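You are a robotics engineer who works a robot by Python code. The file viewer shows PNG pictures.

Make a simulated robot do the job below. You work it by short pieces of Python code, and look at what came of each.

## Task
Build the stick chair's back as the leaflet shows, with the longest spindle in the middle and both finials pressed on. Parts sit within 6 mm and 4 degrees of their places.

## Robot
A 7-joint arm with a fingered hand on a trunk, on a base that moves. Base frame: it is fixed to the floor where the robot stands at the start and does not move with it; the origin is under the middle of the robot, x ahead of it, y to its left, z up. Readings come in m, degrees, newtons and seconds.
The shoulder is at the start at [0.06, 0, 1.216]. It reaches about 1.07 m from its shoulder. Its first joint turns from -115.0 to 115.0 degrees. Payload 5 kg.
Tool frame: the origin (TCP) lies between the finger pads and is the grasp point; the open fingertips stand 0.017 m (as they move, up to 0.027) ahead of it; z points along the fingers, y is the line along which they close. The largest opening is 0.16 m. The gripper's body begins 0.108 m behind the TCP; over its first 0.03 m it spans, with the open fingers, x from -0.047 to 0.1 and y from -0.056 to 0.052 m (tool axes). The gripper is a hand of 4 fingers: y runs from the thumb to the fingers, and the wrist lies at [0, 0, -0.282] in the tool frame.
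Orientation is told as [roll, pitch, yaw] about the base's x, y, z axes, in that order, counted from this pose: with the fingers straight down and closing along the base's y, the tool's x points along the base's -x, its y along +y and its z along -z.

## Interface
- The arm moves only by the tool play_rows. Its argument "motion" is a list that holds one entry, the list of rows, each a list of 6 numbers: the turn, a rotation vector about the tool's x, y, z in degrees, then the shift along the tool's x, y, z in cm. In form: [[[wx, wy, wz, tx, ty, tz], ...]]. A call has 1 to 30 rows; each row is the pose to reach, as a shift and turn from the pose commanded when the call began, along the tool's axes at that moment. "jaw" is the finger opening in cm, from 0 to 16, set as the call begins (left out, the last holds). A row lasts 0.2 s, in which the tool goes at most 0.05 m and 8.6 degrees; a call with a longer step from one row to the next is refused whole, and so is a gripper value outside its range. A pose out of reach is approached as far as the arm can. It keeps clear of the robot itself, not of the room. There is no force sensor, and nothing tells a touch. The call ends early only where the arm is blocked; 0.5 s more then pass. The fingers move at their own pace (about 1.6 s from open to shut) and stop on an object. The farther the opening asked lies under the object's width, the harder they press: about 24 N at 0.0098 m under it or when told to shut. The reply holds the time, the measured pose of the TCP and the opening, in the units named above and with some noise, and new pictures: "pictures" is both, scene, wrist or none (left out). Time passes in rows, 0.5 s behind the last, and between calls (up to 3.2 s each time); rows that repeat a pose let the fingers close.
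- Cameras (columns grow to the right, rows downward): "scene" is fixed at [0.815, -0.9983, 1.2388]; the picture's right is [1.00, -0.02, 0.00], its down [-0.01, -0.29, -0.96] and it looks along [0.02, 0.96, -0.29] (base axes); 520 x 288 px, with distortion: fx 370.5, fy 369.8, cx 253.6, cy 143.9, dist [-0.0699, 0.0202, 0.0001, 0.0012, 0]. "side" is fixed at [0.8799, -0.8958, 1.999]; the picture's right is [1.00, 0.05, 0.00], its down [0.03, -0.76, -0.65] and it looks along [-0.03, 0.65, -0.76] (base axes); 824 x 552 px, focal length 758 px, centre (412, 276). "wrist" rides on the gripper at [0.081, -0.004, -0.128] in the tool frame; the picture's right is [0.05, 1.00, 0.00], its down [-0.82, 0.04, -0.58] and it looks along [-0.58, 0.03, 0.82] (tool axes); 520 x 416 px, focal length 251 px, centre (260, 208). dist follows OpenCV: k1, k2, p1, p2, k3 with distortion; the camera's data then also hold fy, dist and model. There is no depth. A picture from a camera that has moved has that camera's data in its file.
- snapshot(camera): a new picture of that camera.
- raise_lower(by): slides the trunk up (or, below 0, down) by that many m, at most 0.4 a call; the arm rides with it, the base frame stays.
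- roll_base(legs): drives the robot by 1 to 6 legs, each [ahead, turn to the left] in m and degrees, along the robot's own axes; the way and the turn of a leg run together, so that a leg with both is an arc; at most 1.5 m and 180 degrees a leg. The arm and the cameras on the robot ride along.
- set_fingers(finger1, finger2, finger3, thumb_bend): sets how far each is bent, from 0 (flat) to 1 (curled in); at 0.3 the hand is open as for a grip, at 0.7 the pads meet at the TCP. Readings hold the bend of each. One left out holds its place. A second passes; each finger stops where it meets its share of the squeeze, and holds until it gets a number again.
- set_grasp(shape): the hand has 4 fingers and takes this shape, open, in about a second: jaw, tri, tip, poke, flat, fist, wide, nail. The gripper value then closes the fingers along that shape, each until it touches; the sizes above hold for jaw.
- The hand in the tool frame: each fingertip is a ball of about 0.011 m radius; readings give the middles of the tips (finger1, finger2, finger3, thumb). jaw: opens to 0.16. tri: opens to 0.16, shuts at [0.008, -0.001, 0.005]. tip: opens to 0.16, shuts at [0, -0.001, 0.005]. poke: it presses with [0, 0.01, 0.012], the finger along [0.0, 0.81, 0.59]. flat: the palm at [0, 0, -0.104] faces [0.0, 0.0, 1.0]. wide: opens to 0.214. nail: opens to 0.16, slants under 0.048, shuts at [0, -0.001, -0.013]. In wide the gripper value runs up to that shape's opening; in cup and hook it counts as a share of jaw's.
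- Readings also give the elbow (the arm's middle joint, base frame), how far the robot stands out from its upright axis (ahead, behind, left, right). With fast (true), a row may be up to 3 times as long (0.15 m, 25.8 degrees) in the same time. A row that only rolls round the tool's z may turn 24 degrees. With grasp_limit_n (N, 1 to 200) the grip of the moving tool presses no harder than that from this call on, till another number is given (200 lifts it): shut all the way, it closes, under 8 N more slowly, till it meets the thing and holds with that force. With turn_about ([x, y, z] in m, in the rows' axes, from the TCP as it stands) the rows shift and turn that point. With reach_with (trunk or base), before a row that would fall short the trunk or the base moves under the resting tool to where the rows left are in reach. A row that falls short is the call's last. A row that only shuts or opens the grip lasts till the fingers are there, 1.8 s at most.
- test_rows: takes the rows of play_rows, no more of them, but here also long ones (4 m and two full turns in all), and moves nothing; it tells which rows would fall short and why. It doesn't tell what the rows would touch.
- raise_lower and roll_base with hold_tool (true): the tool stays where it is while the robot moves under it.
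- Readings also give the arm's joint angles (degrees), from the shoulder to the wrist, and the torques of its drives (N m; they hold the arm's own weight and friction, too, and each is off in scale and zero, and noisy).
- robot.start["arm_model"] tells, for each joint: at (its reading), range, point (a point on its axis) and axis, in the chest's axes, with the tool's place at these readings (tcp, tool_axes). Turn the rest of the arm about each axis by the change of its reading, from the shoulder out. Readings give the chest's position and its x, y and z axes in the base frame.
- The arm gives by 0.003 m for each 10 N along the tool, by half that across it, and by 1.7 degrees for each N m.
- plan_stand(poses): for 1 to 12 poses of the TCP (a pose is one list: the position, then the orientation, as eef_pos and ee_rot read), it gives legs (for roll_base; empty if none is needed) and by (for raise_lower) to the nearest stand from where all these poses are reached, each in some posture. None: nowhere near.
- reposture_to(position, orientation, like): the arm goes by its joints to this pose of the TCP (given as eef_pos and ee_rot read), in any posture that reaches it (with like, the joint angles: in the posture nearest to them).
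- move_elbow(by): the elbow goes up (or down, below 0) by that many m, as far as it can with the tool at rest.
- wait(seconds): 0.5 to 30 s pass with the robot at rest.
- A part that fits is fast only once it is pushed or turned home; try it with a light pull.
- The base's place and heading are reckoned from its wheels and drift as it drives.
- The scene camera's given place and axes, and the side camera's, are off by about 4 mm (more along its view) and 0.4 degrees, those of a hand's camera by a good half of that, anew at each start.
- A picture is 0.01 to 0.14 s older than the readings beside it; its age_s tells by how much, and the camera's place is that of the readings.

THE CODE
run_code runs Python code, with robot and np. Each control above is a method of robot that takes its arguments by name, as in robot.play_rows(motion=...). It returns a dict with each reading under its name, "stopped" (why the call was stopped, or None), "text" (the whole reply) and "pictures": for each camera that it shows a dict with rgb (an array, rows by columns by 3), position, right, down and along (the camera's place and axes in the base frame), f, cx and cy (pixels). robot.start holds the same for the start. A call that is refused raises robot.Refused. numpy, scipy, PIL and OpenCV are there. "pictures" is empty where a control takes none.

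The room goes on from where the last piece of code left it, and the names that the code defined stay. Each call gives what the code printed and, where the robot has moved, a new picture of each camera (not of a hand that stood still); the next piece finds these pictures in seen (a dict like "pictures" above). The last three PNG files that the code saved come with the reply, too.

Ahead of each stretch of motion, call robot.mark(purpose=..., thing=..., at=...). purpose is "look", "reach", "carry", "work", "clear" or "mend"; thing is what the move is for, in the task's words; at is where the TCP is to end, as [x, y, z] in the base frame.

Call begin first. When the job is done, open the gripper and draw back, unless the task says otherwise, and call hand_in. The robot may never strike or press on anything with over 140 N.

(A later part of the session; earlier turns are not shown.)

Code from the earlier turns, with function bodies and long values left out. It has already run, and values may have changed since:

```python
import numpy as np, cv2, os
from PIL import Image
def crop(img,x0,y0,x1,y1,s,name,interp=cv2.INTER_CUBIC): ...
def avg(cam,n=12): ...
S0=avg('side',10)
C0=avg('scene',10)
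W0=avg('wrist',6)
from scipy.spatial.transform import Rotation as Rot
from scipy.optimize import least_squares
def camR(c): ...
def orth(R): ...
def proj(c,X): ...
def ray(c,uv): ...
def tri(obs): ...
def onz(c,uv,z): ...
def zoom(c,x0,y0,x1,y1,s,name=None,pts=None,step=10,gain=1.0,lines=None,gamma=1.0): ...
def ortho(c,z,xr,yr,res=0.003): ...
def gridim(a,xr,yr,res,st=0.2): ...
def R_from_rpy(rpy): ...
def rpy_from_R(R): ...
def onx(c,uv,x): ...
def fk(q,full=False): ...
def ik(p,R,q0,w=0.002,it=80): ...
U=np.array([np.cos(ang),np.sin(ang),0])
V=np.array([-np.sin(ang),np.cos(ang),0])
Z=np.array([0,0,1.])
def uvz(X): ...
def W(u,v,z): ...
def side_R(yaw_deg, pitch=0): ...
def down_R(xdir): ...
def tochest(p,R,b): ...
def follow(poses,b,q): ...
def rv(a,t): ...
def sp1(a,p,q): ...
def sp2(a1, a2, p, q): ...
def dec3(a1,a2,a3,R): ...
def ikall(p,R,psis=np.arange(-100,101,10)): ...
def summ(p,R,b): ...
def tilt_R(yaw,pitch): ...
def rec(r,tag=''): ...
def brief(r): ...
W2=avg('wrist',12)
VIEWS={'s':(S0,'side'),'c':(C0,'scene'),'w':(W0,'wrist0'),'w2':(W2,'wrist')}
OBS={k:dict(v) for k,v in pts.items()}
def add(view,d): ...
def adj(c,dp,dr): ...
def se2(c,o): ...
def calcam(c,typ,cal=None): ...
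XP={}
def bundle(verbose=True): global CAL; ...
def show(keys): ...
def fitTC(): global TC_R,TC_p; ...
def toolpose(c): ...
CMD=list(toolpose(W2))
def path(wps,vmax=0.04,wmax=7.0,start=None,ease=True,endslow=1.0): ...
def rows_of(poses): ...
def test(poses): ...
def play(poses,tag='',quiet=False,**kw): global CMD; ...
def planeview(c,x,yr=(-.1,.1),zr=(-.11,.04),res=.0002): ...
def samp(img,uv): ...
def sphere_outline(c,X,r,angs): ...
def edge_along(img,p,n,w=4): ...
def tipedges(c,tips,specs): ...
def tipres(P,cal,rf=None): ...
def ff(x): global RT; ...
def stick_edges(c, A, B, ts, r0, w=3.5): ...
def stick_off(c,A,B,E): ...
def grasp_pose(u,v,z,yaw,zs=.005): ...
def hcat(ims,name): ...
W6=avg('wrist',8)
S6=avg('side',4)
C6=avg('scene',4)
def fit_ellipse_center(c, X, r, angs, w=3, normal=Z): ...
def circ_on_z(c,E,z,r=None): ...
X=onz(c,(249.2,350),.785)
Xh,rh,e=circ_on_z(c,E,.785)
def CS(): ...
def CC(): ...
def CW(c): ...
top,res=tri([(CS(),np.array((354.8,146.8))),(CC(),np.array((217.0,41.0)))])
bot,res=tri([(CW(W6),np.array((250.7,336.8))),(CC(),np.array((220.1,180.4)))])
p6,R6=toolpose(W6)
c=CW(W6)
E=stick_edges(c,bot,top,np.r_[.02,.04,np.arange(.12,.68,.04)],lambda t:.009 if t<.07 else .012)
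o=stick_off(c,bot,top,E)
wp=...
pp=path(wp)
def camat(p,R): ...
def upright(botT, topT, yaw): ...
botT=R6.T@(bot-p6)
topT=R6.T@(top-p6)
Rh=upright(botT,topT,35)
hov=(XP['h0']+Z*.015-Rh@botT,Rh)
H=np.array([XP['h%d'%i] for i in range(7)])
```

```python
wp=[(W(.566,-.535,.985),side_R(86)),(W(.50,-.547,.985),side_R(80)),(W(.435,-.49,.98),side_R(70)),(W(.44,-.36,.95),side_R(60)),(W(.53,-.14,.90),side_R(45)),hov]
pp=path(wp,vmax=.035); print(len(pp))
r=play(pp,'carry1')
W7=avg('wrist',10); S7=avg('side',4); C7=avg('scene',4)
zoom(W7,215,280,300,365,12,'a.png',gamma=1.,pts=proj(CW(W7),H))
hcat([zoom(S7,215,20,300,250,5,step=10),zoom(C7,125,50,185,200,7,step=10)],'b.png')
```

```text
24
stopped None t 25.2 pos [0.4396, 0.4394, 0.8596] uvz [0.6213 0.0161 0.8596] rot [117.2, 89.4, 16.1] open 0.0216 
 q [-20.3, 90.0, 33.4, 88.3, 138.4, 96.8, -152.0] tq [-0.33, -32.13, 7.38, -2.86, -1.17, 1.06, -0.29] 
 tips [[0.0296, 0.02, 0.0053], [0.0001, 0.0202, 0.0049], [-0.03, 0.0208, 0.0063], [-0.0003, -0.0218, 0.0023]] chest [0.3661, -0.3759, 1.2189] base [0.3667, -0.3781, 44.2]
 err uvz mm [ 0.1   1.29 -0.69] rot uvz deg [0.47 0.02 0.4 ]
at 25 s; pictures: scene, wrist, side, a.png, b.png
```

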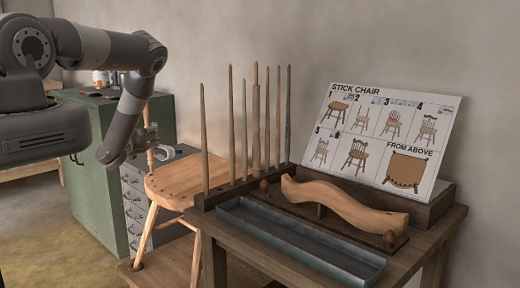

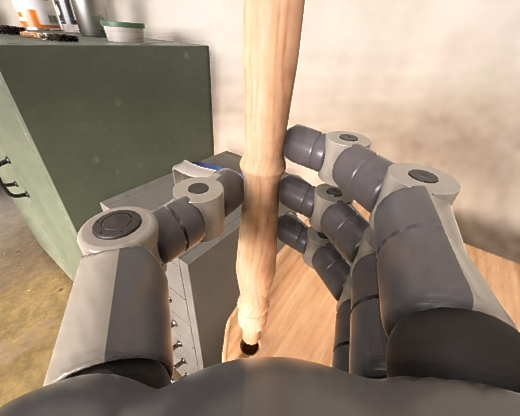

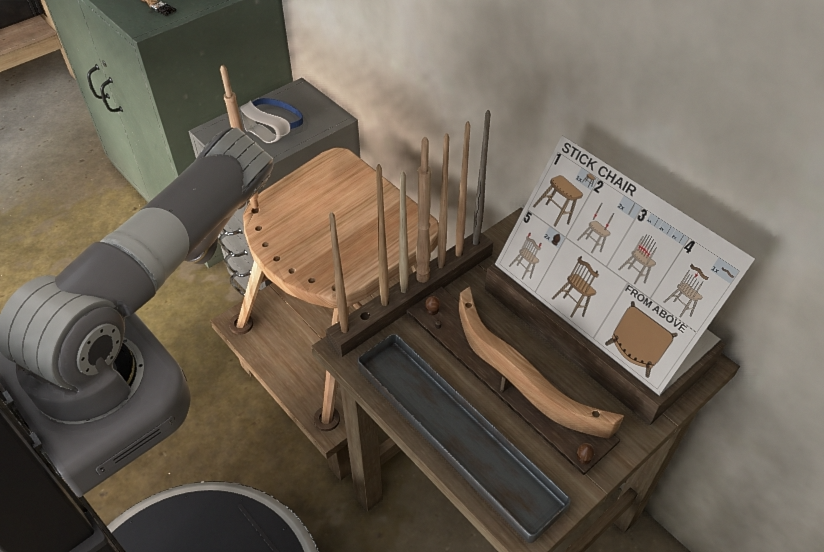

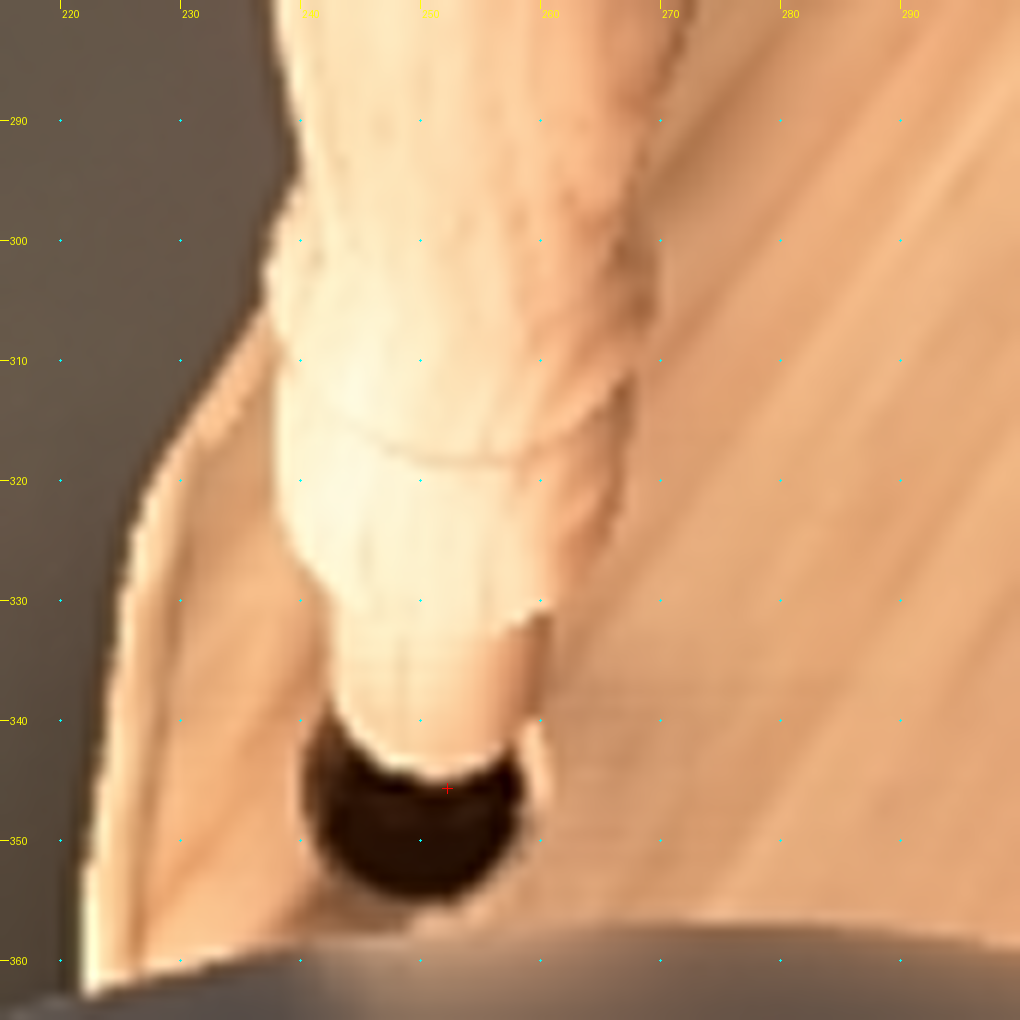

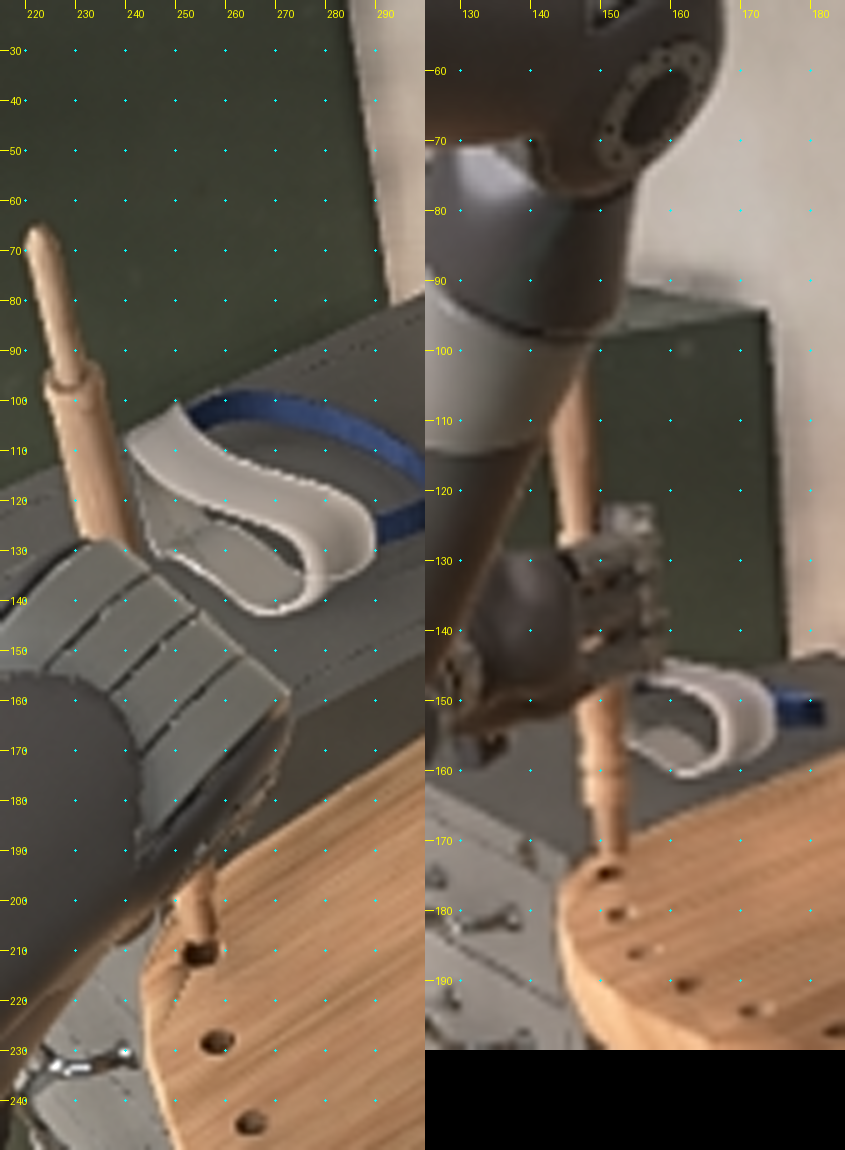

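```python
VIEWS['w7']=(W7,'wrist'); add('w7',dict(h0=(250.1,346.2,.5)))
bundle(); show(['h0','h3','h6','b1'])
c=CW(W7); p7,R7=toolpose(W7)
bot,res=tri([(CW(W6),np.array((250.7,336.8))),(CC(),np.array((220.1,180.4)))]); top,res=tri([(CS(),np.array((354.8,146.8))),(CC(),np.array((217.0,41.0)))])
botT=R6.T@(bot-p6); topT=R6.T@(top-p6); print(botT,topT)
b7=p7+R7@botT; t7=p7+R7@topT
print('pred',uvz(b7),uvz(t7),proj(c,b7),proj(CS(),[b7,t7]),proj(CC(),b7))
print('hole',uvz(XP['h0']),uvz(onz(c,(250.1,346.2),XP['h0'][2])))
E=stick_edges(c,b7,t7,np.r_[.02,.04,np.arange(.12,.68,.04)],lambda t:.009 if t<.07 else .012); o=stick_off(c,b7,t7,E); print(np.c_[o[:,0]*.405,o[:,1:3]*1000,o[:,3]].round(3))
hcat([zoom(S7,240,190,270,220,16,step=5,pts=proj(CS(),[b7,XP['h0']])),zoom(S7,210,55,240,105,12,step=5,pts=proj(CS(),[t7])),zoom(C7,140,155,165,185,16,step=5,pts=proj(CC(),[b7,XP['h0']]))],'b.png')
```

```text
s rms 0.24 {'b0': (np.float64(0.1), np.float64(-0.9)), 'rackA': (np.float64(-0.6), np.float64(1.2))}
c rms 0.18 {}
w rms 0.16 {}
w2 rms 0.36 {'b1': (np.float64(-0.6), np.float64(-1.3))}
w3 rms 0.37 {'b1': (np.float64(-0.5), np.float64(0.9))}
w4 rms 0.82 {'b1': (np.float64(-0.0), np.float64(-1.9))}
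w6 rms 0.17 {}
w7 rms 0.09 {}
cal [-0.0032  0.0025 -0.0028  0.0902  0.1567 -0.0595  0.0033  0.0015  0.0003 -0.0116  0.3059 -0.0979  0.0005 -0.0003  0.0017 -0.3199 -0.2859 -0.1476  0.0079
  0.005  -0.5354]
sd [0.0031 0.0028 0.0032 0.1193 0.1396 0.1612 0.0029 0.0022 0.0024 0.1244 0.139  0.1537 0.0006 0.0007 0.0008 0.1318 0.0826 0.1208 0.0022 0.0012 0.1827]
h0 [0.6219 0.0167 0.6747] [0.7 1.  1.5]
h3 [ 0.5694 -0.1513  0.6742] [1.1 2.  1.7]
h6 [ 0.6183 -0.3133  0.6744] [0.9 1.6 1.6]
b1 [ 0.5681 -0.4902  0.7841] [0.8 0.9 1.2]
[-0.1695  0.0002  0.0017] [0.2347 0.0061 0.0026]
pred [0.6233 0.0178 0.6897] [0.6237 0.0143 1.0939] [[250.7031 336.8034]] [[254.3619 205.7387]
 [223.9982  65.0379]] [[151.515  171.4821]]
hole [0.6219 0.0167 0.6747] [0.6218 0.0167 0.6747]
[[ 0.008 -0.748 17.881 50.286]
 [ 0.016  0.416 19.426 35.306]
 [ 0.049  1.124 26.162 13.852]
 [ 0.065  1.037 23.38  28.491]
 [ 0.081  0.546 26.628 35.389]
 [ 0.097 -0.386 27.562 33.33 ]
 [ 0.113 -0.189 26.474 38.406]
 [ 0.13   0.773 26.391 43.099]
 [ 0.146  0.931 23.891 17.415]
 [ 0.162  1.026 22.507 15.612]
 [ 0.178  0.078 23.956 17.611]
 [ 0.194  0.022 20.784 14.761]
 [ 0.211 -0.251 23.382 26.329]
 [ 0.227  1.009 23.275  8.067]
 [ 0.243  0.409 22.471  8.104]
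 [ 0.259  0.359 22.265  2.589]
 [ 0.275 -0.354 25.207  1.233]]
at 25 s; pictures: b.png
```

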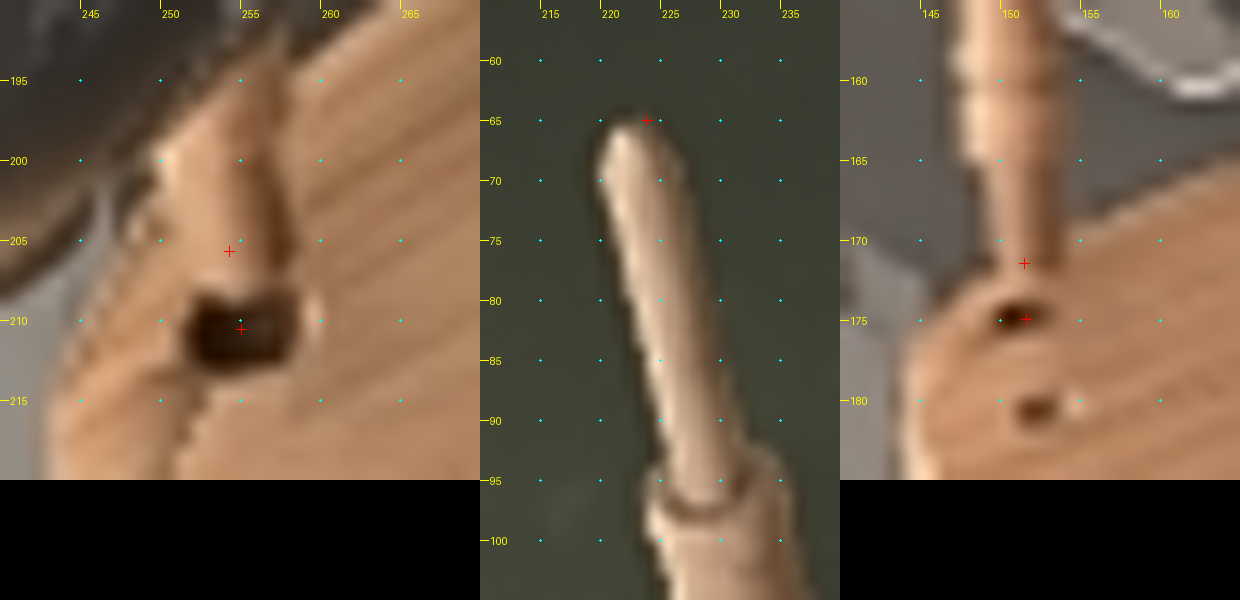

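```python
robot.mark(purpose='work',thing='first post',at=W(.62,.016,.812).round(3).tolist())
botT=botT+np.array([0,.0006,0])
b7=p7+R7@botT; d=XP['h0']+Z*.002-b7; print(uvz(d))
r=play(path([(CMD[0]+d,CMD[1])],vmax=.007),'mouth1')
W8=avg('wrist',8); S8=avg('side',4); p8,R8=toolpose(W8); print('tip',uvz(p8+R8@botT))
hcat([zoom(W8,225,305,280,365,12,step=5,pts=proj(CW(W8),[XP['h0'],p8+R8@botT])),zoom(S8,240,190,270,220,16,step=5,pts=proj(CS(),[XP['h0']]))],'a.png')
```

```text
[-0.0017 -0.0006 -0.0129]
stopped None t 26.4 pos [0.4387, 0.4364, 0.847] uvz [0.6186 0.0146 0.847 ] rot [110.0, 89.1, 8.5] open 0.0216 
 q [-21.0, 91.5, 32.8, 86.7, 138.1, 97.3, -152.1] tq [-0.65, -32.16, 7.35, -2.91, -1.11, 1.1, -0.32] 
 tips [[0.0296, 0.02, 0.0053], [0.0001, 0.0202, 0.0049], [-0.03, 0.0208, 0.0063], [-0.0003, -0.0218, 0.0023]] chest [0.366, -0.3758, 1.2189] base [0.3667, -0.378, 44.2]
 err uvz mm [0.92 2.16 0.13] rot uvz deg [ 0.12 -0.14  0.06] 
tip [0.6232 0.0165 0.6776]
at 26 s; pictures: scene, wrist, side, a.png
```

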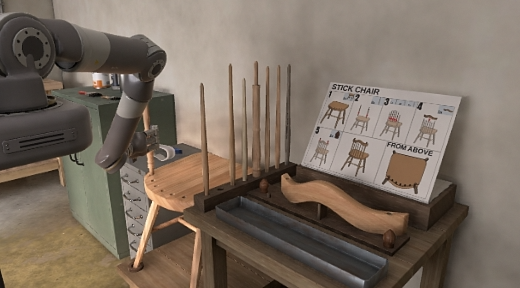

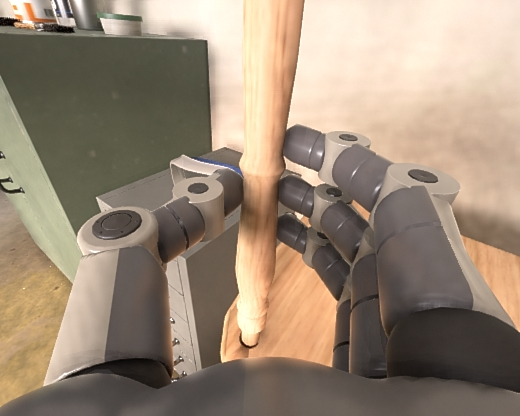

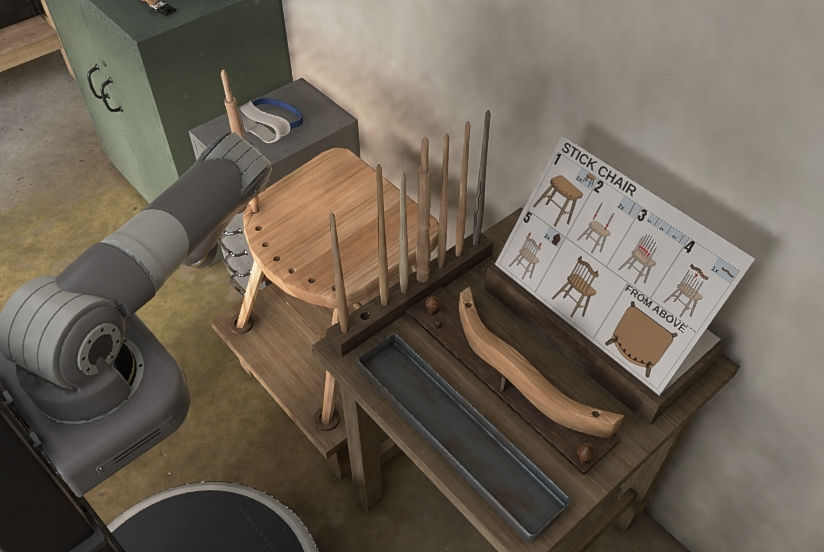

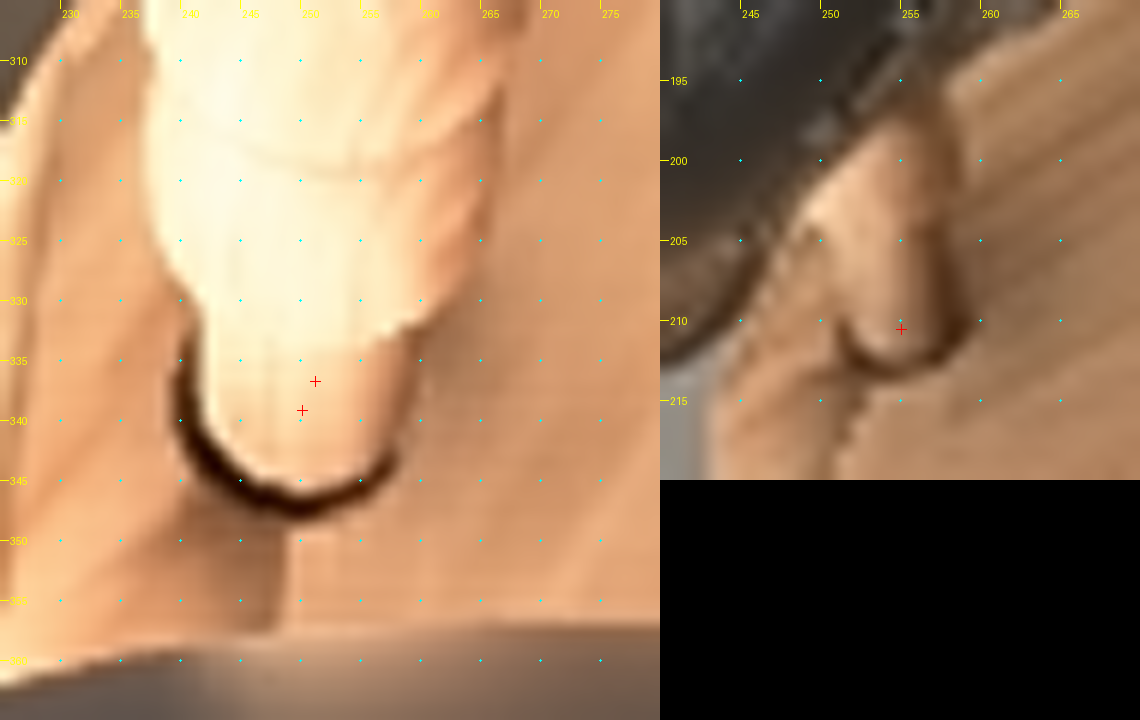

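```python
d=-Z*.034+W(-.0007,0,0)
r=play(path([(CMD[0]+d,CMD[1])],vmax=.006),'push1')
W9=avg('wrist',8); S9=avg('side',4); p9,R9=toolpose(W9); print('tip',uvz(p9+R9@botT))
hcat([zoom(W9,215,285,290,365,9,step=5,pts=proj(CW(W9),[XP['h0']])),zoom(S9,210,70,270,220,5,step=10,pts=proj(CS(),[XP['h0'],XP['h0']+Z*.3725]))],'a.png')
```

```text
stopped None t 28.5 pos [0.4378, 0.4413, 0.8175] uvz [0.6213 0.0187 0.8175] rot [124.7, 88.7, 23.3] open 0.0119 
 q [-22.6, 95.7, 32.0, 81.1, 137.1, 96.5, -150.6] tq [1.33, -23.95, 2.65, 0.38, 0.85, 1.55, -0.22] 
 tips [[0.0298, 0.0101, 0.0035], [0.0, 0.0122, 0.0042], [-0.0297, 0.0151, 0.0054], [-0.0005, -0.0131, 0.0031]] chest [0.3658, -0.3755, 1.2189] base [0.3667, -0.378, 44.2]
 err uvz mm [2.93 5.93 4.33] rot uvz deg [ 0.28 -0.63  0.09] 
tip [0.626  0.0207 0.6478]
at 28 s; pictures: scene, wrist, side, a.png
```

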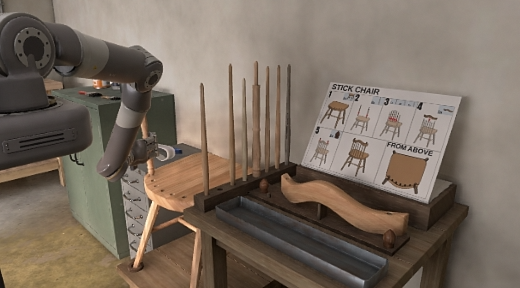

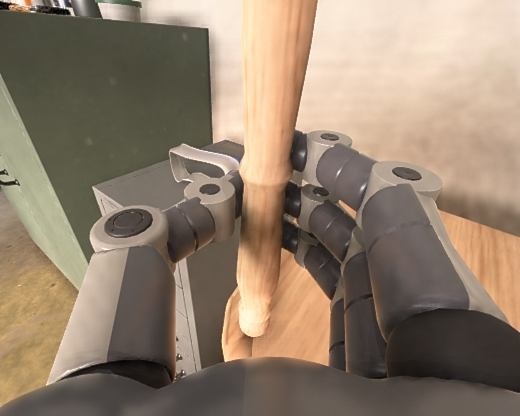

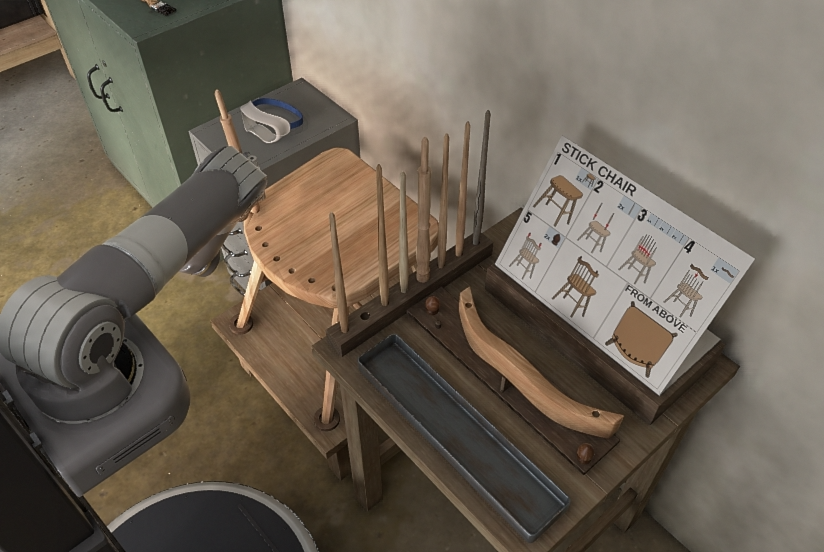

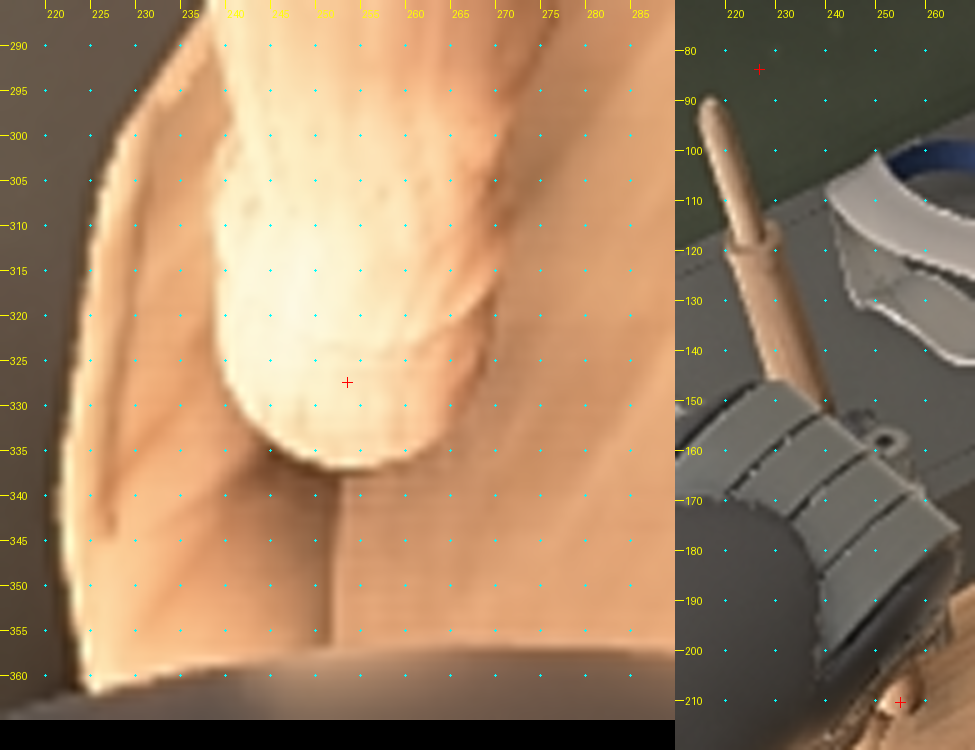

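```python
robot.mark(purpose='mend',thing='first post',at=CMD[0].round(3).tolist())
r=play([tuple(CMD)],'rel1',jaw=3.6)
W10=avg('wrist',8); S10=avg('side',4); C10=avg('scene',4); p10,R10=toolpose(W10)
hcat([zoom(W10,215,285,290,365,9,step=5,pts=proj(CW(W10),[XP['h0']])),zoom(S10,210,70,270,220,5,step=10,pts=proj(CS(),[XP['h0'],XP['h0']+Z*.3725])),zoom(C10,130,80,170,185,7,step=10,pts=proj(CC(),[XP['h0'],XP['h0']+Z*.3725]))],'a.png')
```

```text
stopped None t 30.0 pos [0.4361, 0.4356, 0.8145] uvz [0.6162 0.0158 0.8145] rot [110.2, 89.1, 8.6] open 0.0372 
 q [-22.4, 95.7, 31.8, 81.7, 137.2, 96.9, -150.6] tq [-0.63, -31.06, 6.55, -3.11, -0.91, 1.07, -0.37] 
 tips [[0.0305, 0.0277, 0.0065], [0.0004, 0.0292, 0.0055], [-0.0302, 0.0286, 0.0068], [-0.0008, -0.0308, 0.0038]] chest [0.366, -0.376, 1.2189] base [0.3667, -0.3781, 44.2]
 err uvz mm [0.08 1.39 1.36] rot uvz deg [ 0.15 -0.14 -0.01]
at 30 s; pictures: scene, wrist, side, a.png
```

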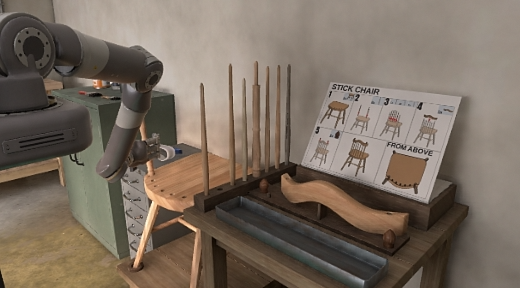

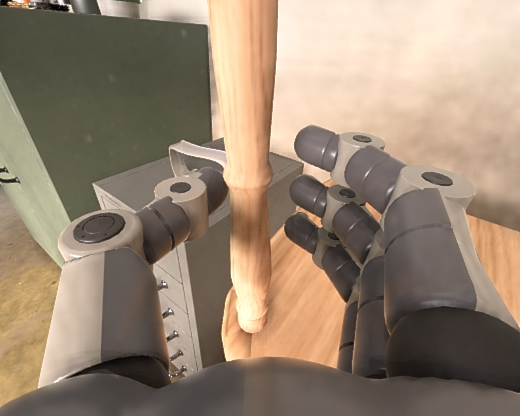

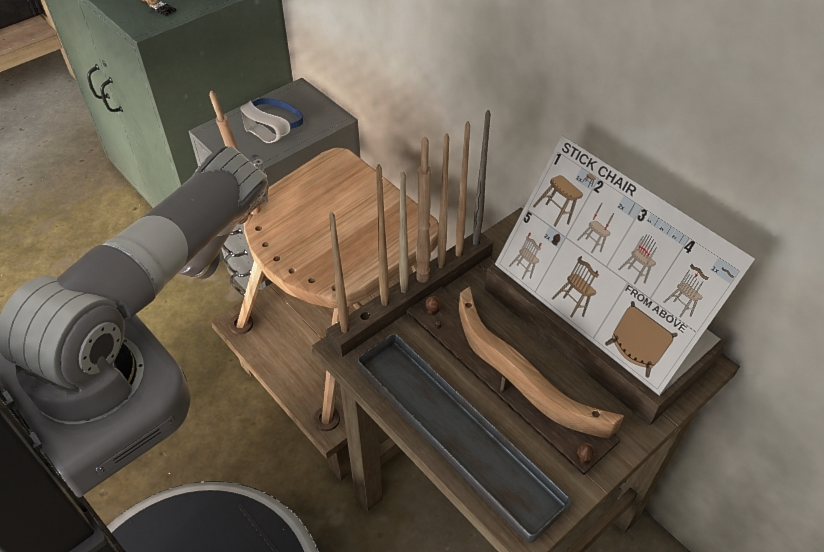

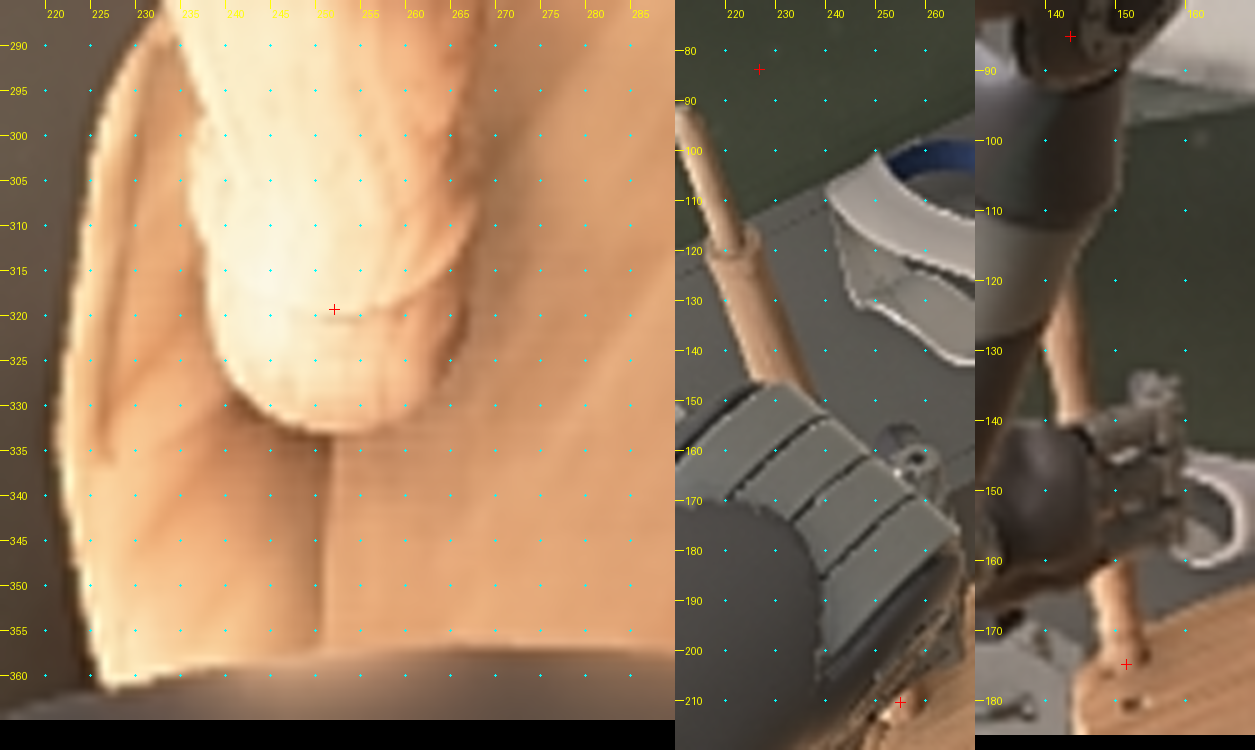

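```python
c=CW(W10); h=XP['h0']
def top_from_side(uv,h,L):
    cs=CS(); d=ray(cs,uv); o=cs['position']-h; b=o@d; s=-b-np.sqrt(b*b-(o@o-L*L)); s2=-b+np.sqrt(b*b-(o@o-L*L)); return cs['position']+d*s,cs['position']+d*s2
print([uvz(x-h) for x in top_from_side((211.3,90.8),h,.3725)])
t10=top_from_side((211.3,90.8),h,.3725)[0]
E=stick_edges(c,h,t10,np.arange(.04,.6,.04),.012,w=6); o=stick_off(c,h,t10,E); print(np.c_[o[:,0]*.3725,o[:,1:3]*1000,o[:,3]].round(3))
print('tool',R10.T@(h+(t10-h)*.375-p10))
hcat([zoom(W10,170,0,330,360,3,step=0,pts=[e[1] for e in E]+[e[2] for e in E]),zoom(S10,200,80,240,130,12,step=5)],'a.png')
# rectified leaflet
def leaf(c,a0,a1,b0,b1,n=900):
    BL,BR,TL=XP['lfBL'],XP['lfBR'],XP['lfTL']; ex=BR-BL; ey=TL-BL
    m=int(n*(b1-b0)*np.linalg.norm(ey)/((a1-a0)*np.linalg.norm(ex)))
    A,B=np.meshgrid(np.linspace(a0,a1,n),np.linspace(b1,b0,m)); X=BL+A[...,None]*ex+B[...,None]*ey
    uv=(proj(c,X.reshape(-1,3))-.5).reshape(m,n,2).astype(np.float32)
    return Image.fromarray(np.clip(cv2.remap(c['rgbf'],uv[...,0],uv[...,1],cv2.INTER_CUBIC),0,255).astype(np.uint8))
hcat([leaf(CS(),.6,1,0,.45,750),leaf(CW(W2),.6,1,0,.45,750)],'b.png'); hcat([leaf(CS(),0,.62,0,.45,900),leaf(CW(W2),0,.62,0,.45,900)],'c.png')
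```

```text
[array([-0.0363,  0.0036,  0.3707]), array([0.1094, 0.3337, 0.1243])]
[[  0.015  -0.438  25.92   61.981]
 [  0.03    0.937  24.308  46.604]
 [  0.045   0.936  22.523  27.167]
 [  0.06   -0.663  29.399  33.598]
 [  0.074  -0.623  29.768  27.641]
 [  0.089  -0.663  28.303  65.799]
 [  0.104  -0.579  26.446 115.706]
 [  0.119  -0.891  21.097  16.083]
 [  0.134  -1.495  20.619  15.514]
 [  0.149  -0.842  21.802  21.72 ]
 [  0.164   0.661  25.378  41.23 ]
 [  0.179  -1.035  22.034  23.495]
 [  0.194   0.781  26.785 155.303]
 [  0.209  -0.074  26.465 118.132]]
tool [-0.0004 -0.0064 -0.007 ]
at 30 s; pictures: a.png, b.png, c.png
```

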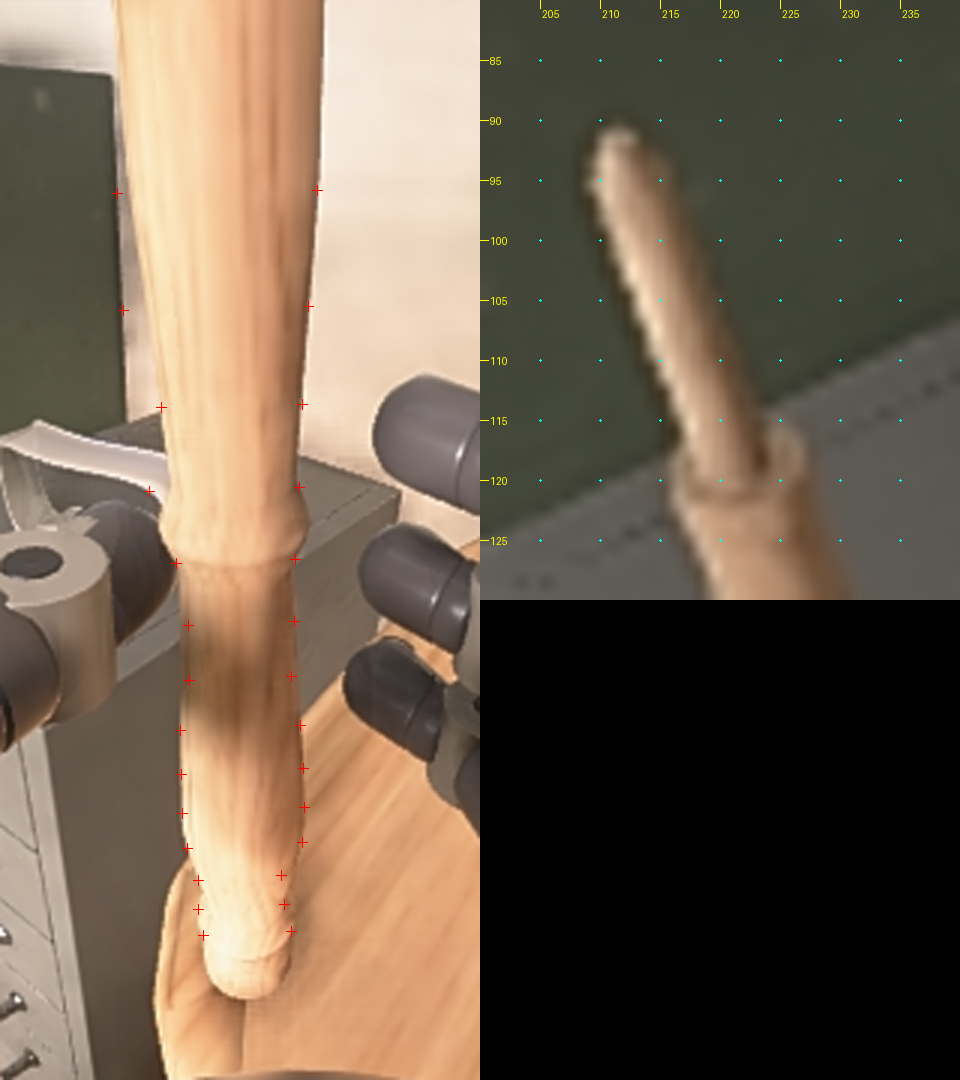

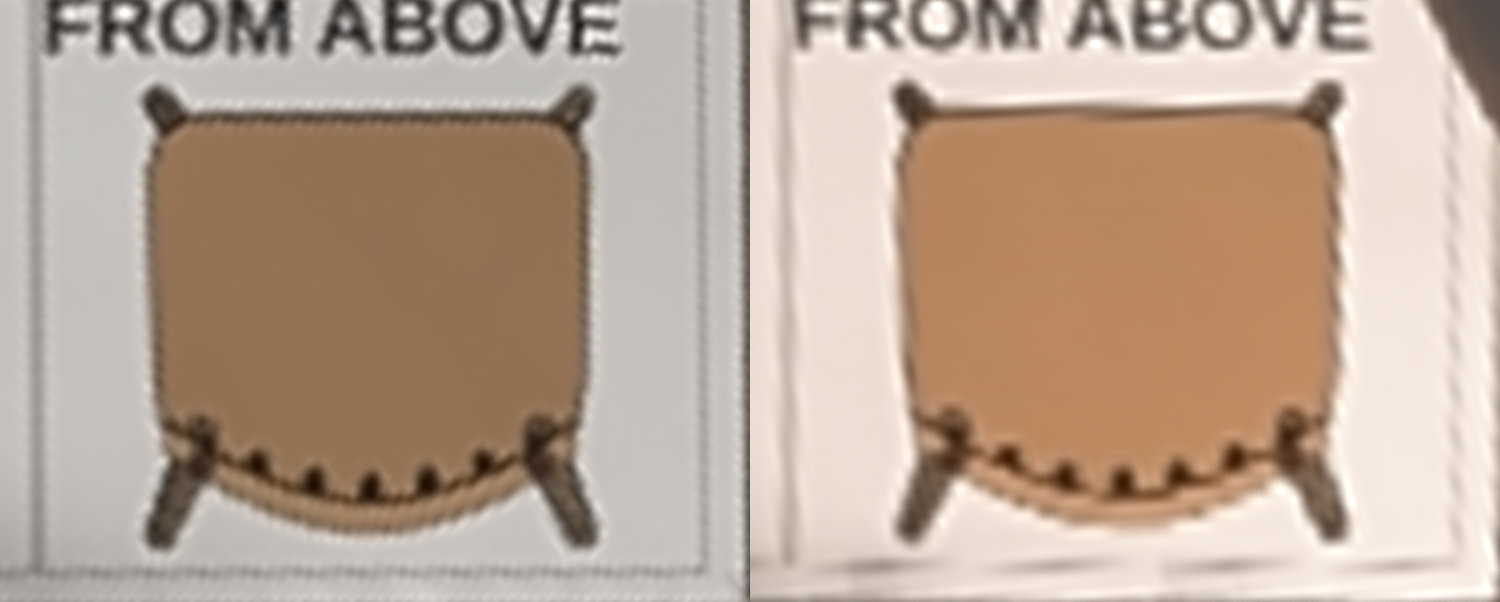

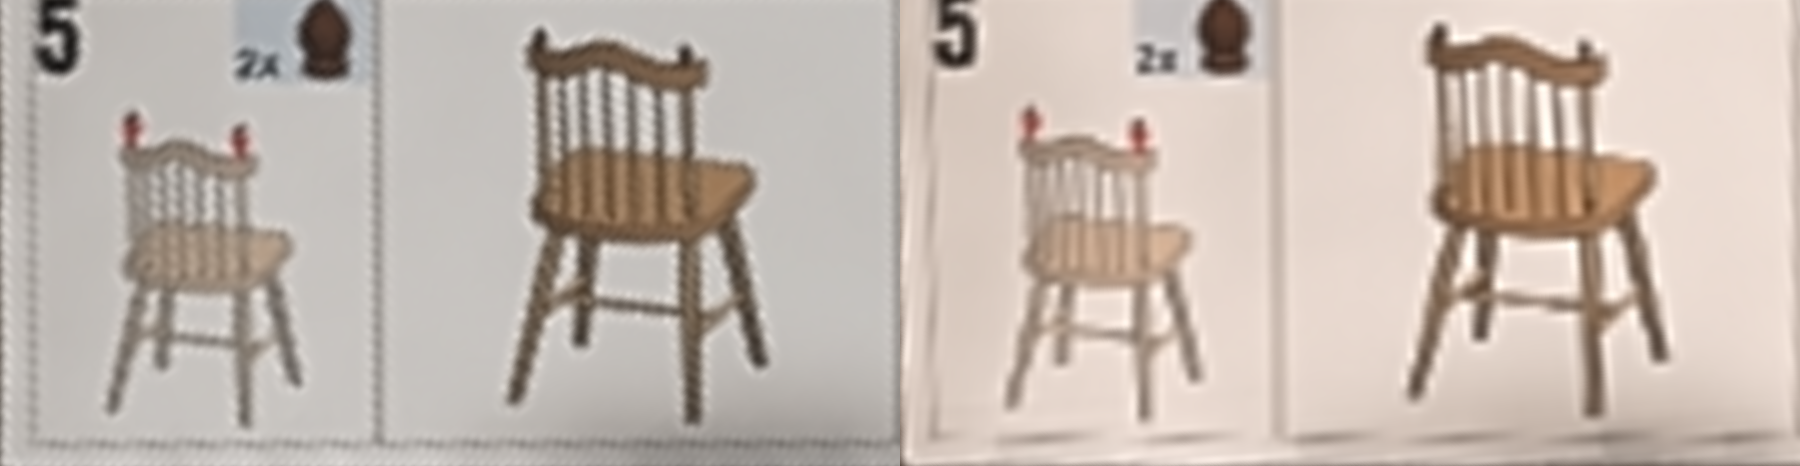

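```python
show(['b0','b1','b2','b3','b4','b5','b6','t3','t4','t5'])
R=CMD[1]; p=CMD[0]
wp=[(p-R[:,1]*.005-R[:,2]*.012,R),(p-R[:,1]*.004-R[:,2]*.06+Z*.005,side_R(37)),(W(.50,-.16,.87),side_R(46)),(W(.435,-.36,.91),side_R(62)),(W(.435,-.49,.925),side_R(72)),(W(.51,-.555,.93),side_R(81)),(W(.66,-.56,.925),side_R(86)),(W(.720,-.555,.922),side_R(86.5))]
pp=path(wp,vmax=.042); print(len(pp)); t=test(pp)
t=test(pp[-8:]+[grasp_pose(.7235,-.4925,.922,86.5,.004)])
```

```text
b0 [ 0.5166 -0.4889  0.7843] [1.  0.9 1.3]
b1 [ 0.5681 -0.4902  0.7841] [0.8 0.9 1.2]
b2 [ 0.6197 -0.49    0.784 ] [1.  1.7 1.5]
b3 [ 0.6702 -0.4918  0.7841] [1.9 3.  1.5]
b4 [ 0.7219 -0.4931  0.784 ] [1.9 3.1 1.5]
b5 [ 0.7746 -0.4921  0.7841] [1.9 3.2 1.5]
b6 [ 0.8257 -0.493   0.7841] [2.  3.3 1.5]
t3 [ 0.673  -0.4902  1.1096] [1.2 2.2 1.3]
t4 [ 0.7249 -0.4903  1.1565] [1.2 2.3 1.3]
t5 [ 0.777  -0.4909  1.1374] [1.2 2.4 1.4]
23
every row is in reach
fingertips at the last pose, as now bent (base frame): [[0.922, 0.116, 0.952], [0.922, 0.116, 0.922], [0.922, 0.116, 0.892], [0.878, 0.076, 0.922]]
every row is in reach
fingertips at the last pose, as now bent (base frame): [[0.884, 0.16, 0.952], [0.884, 0.161, 0.922], [0.885, 0.161, 0.892], [0.84, 0.121, 0.922]]
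at 30 s; pictures: scene, wrist, side
```

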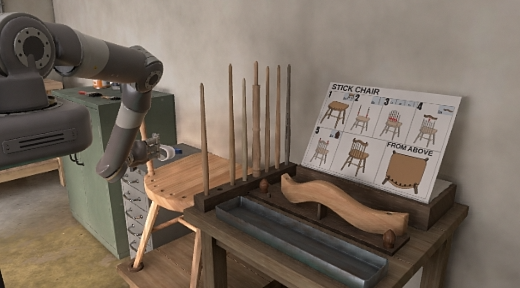

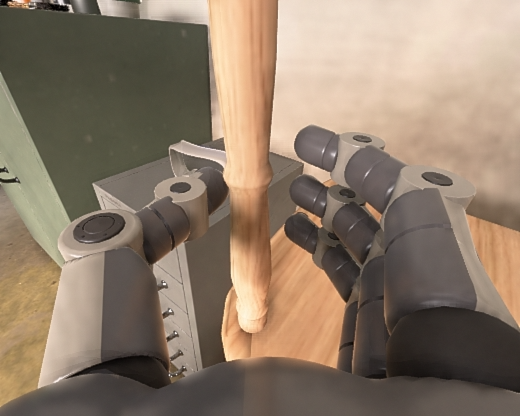

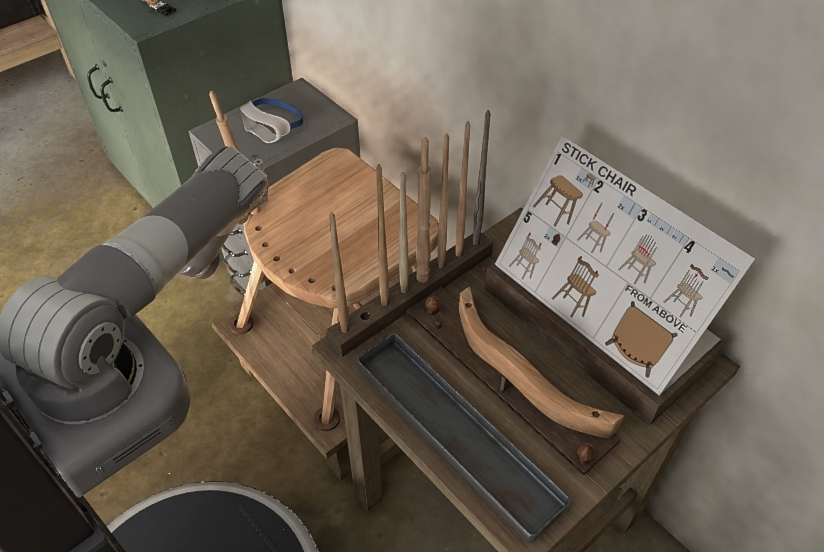

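```python
R=CMD[1]; p=CMD[0]
mid=(W(.462,-.262,.90),side_R(54))
robot.mark(purpose='clear',thing='first post',at=mid[0].round(3).tolist())
pp=[(p-R[:,1]*.004-R[:,2]*.007,R)]; pp+=path([(p-R[:,1]*.004-R[:,2]*.06+Z*.005,side_R(37)),(W(.51,-.14,.86),side_R(45)),mid],vmax=.042,start=pp[0])
r=play(pp,'back1')
W11=avg('wrist',10); S11=avg('side',4); C11=avg('scene',4)
H=np.array([XP['h%d'%i] for i in range(7)])
zoom(W11,195,170,365,360,6.5,'a.png',pts=proj(CW(W11),H))
hcat([zoom(S11,200,80,270,220,7,step=10),zoom(C11,125,75,170,185,8,step=10)],'b.png')
```

```text
stopped None t 32.7 pos [0.5152, 0.1284, 0.901] uvz [ 0.4621 -0.2615  0.901 ] rot [65.1, 89.9, -17.7] open 0.0369 
 q [-0.6, 77.0, 4.8, 131.9, 78.7, 131.2, -163.7] tq [-0.25, -24.13, 0.74, 3.87, -0.81, 0.74, -0.31] 
 tips [[0.0305, 0.0277, 0.0065], [0.0004, 0.0292, 0.0055], [-0.0302, 0.0286, 0.0068], [-0.0008, -0.0308, 0.0038]] chest [0.3669, -0.3773, 1.215] base [0.3667, -0.3781, 44.2]
 err uvz mm [0.53 0.56 2.4 ] rot uvz deg [-0.13 -0.03 -0.13]
at 33 s; pictures: scene, wrist, side, a.png, b.png
```

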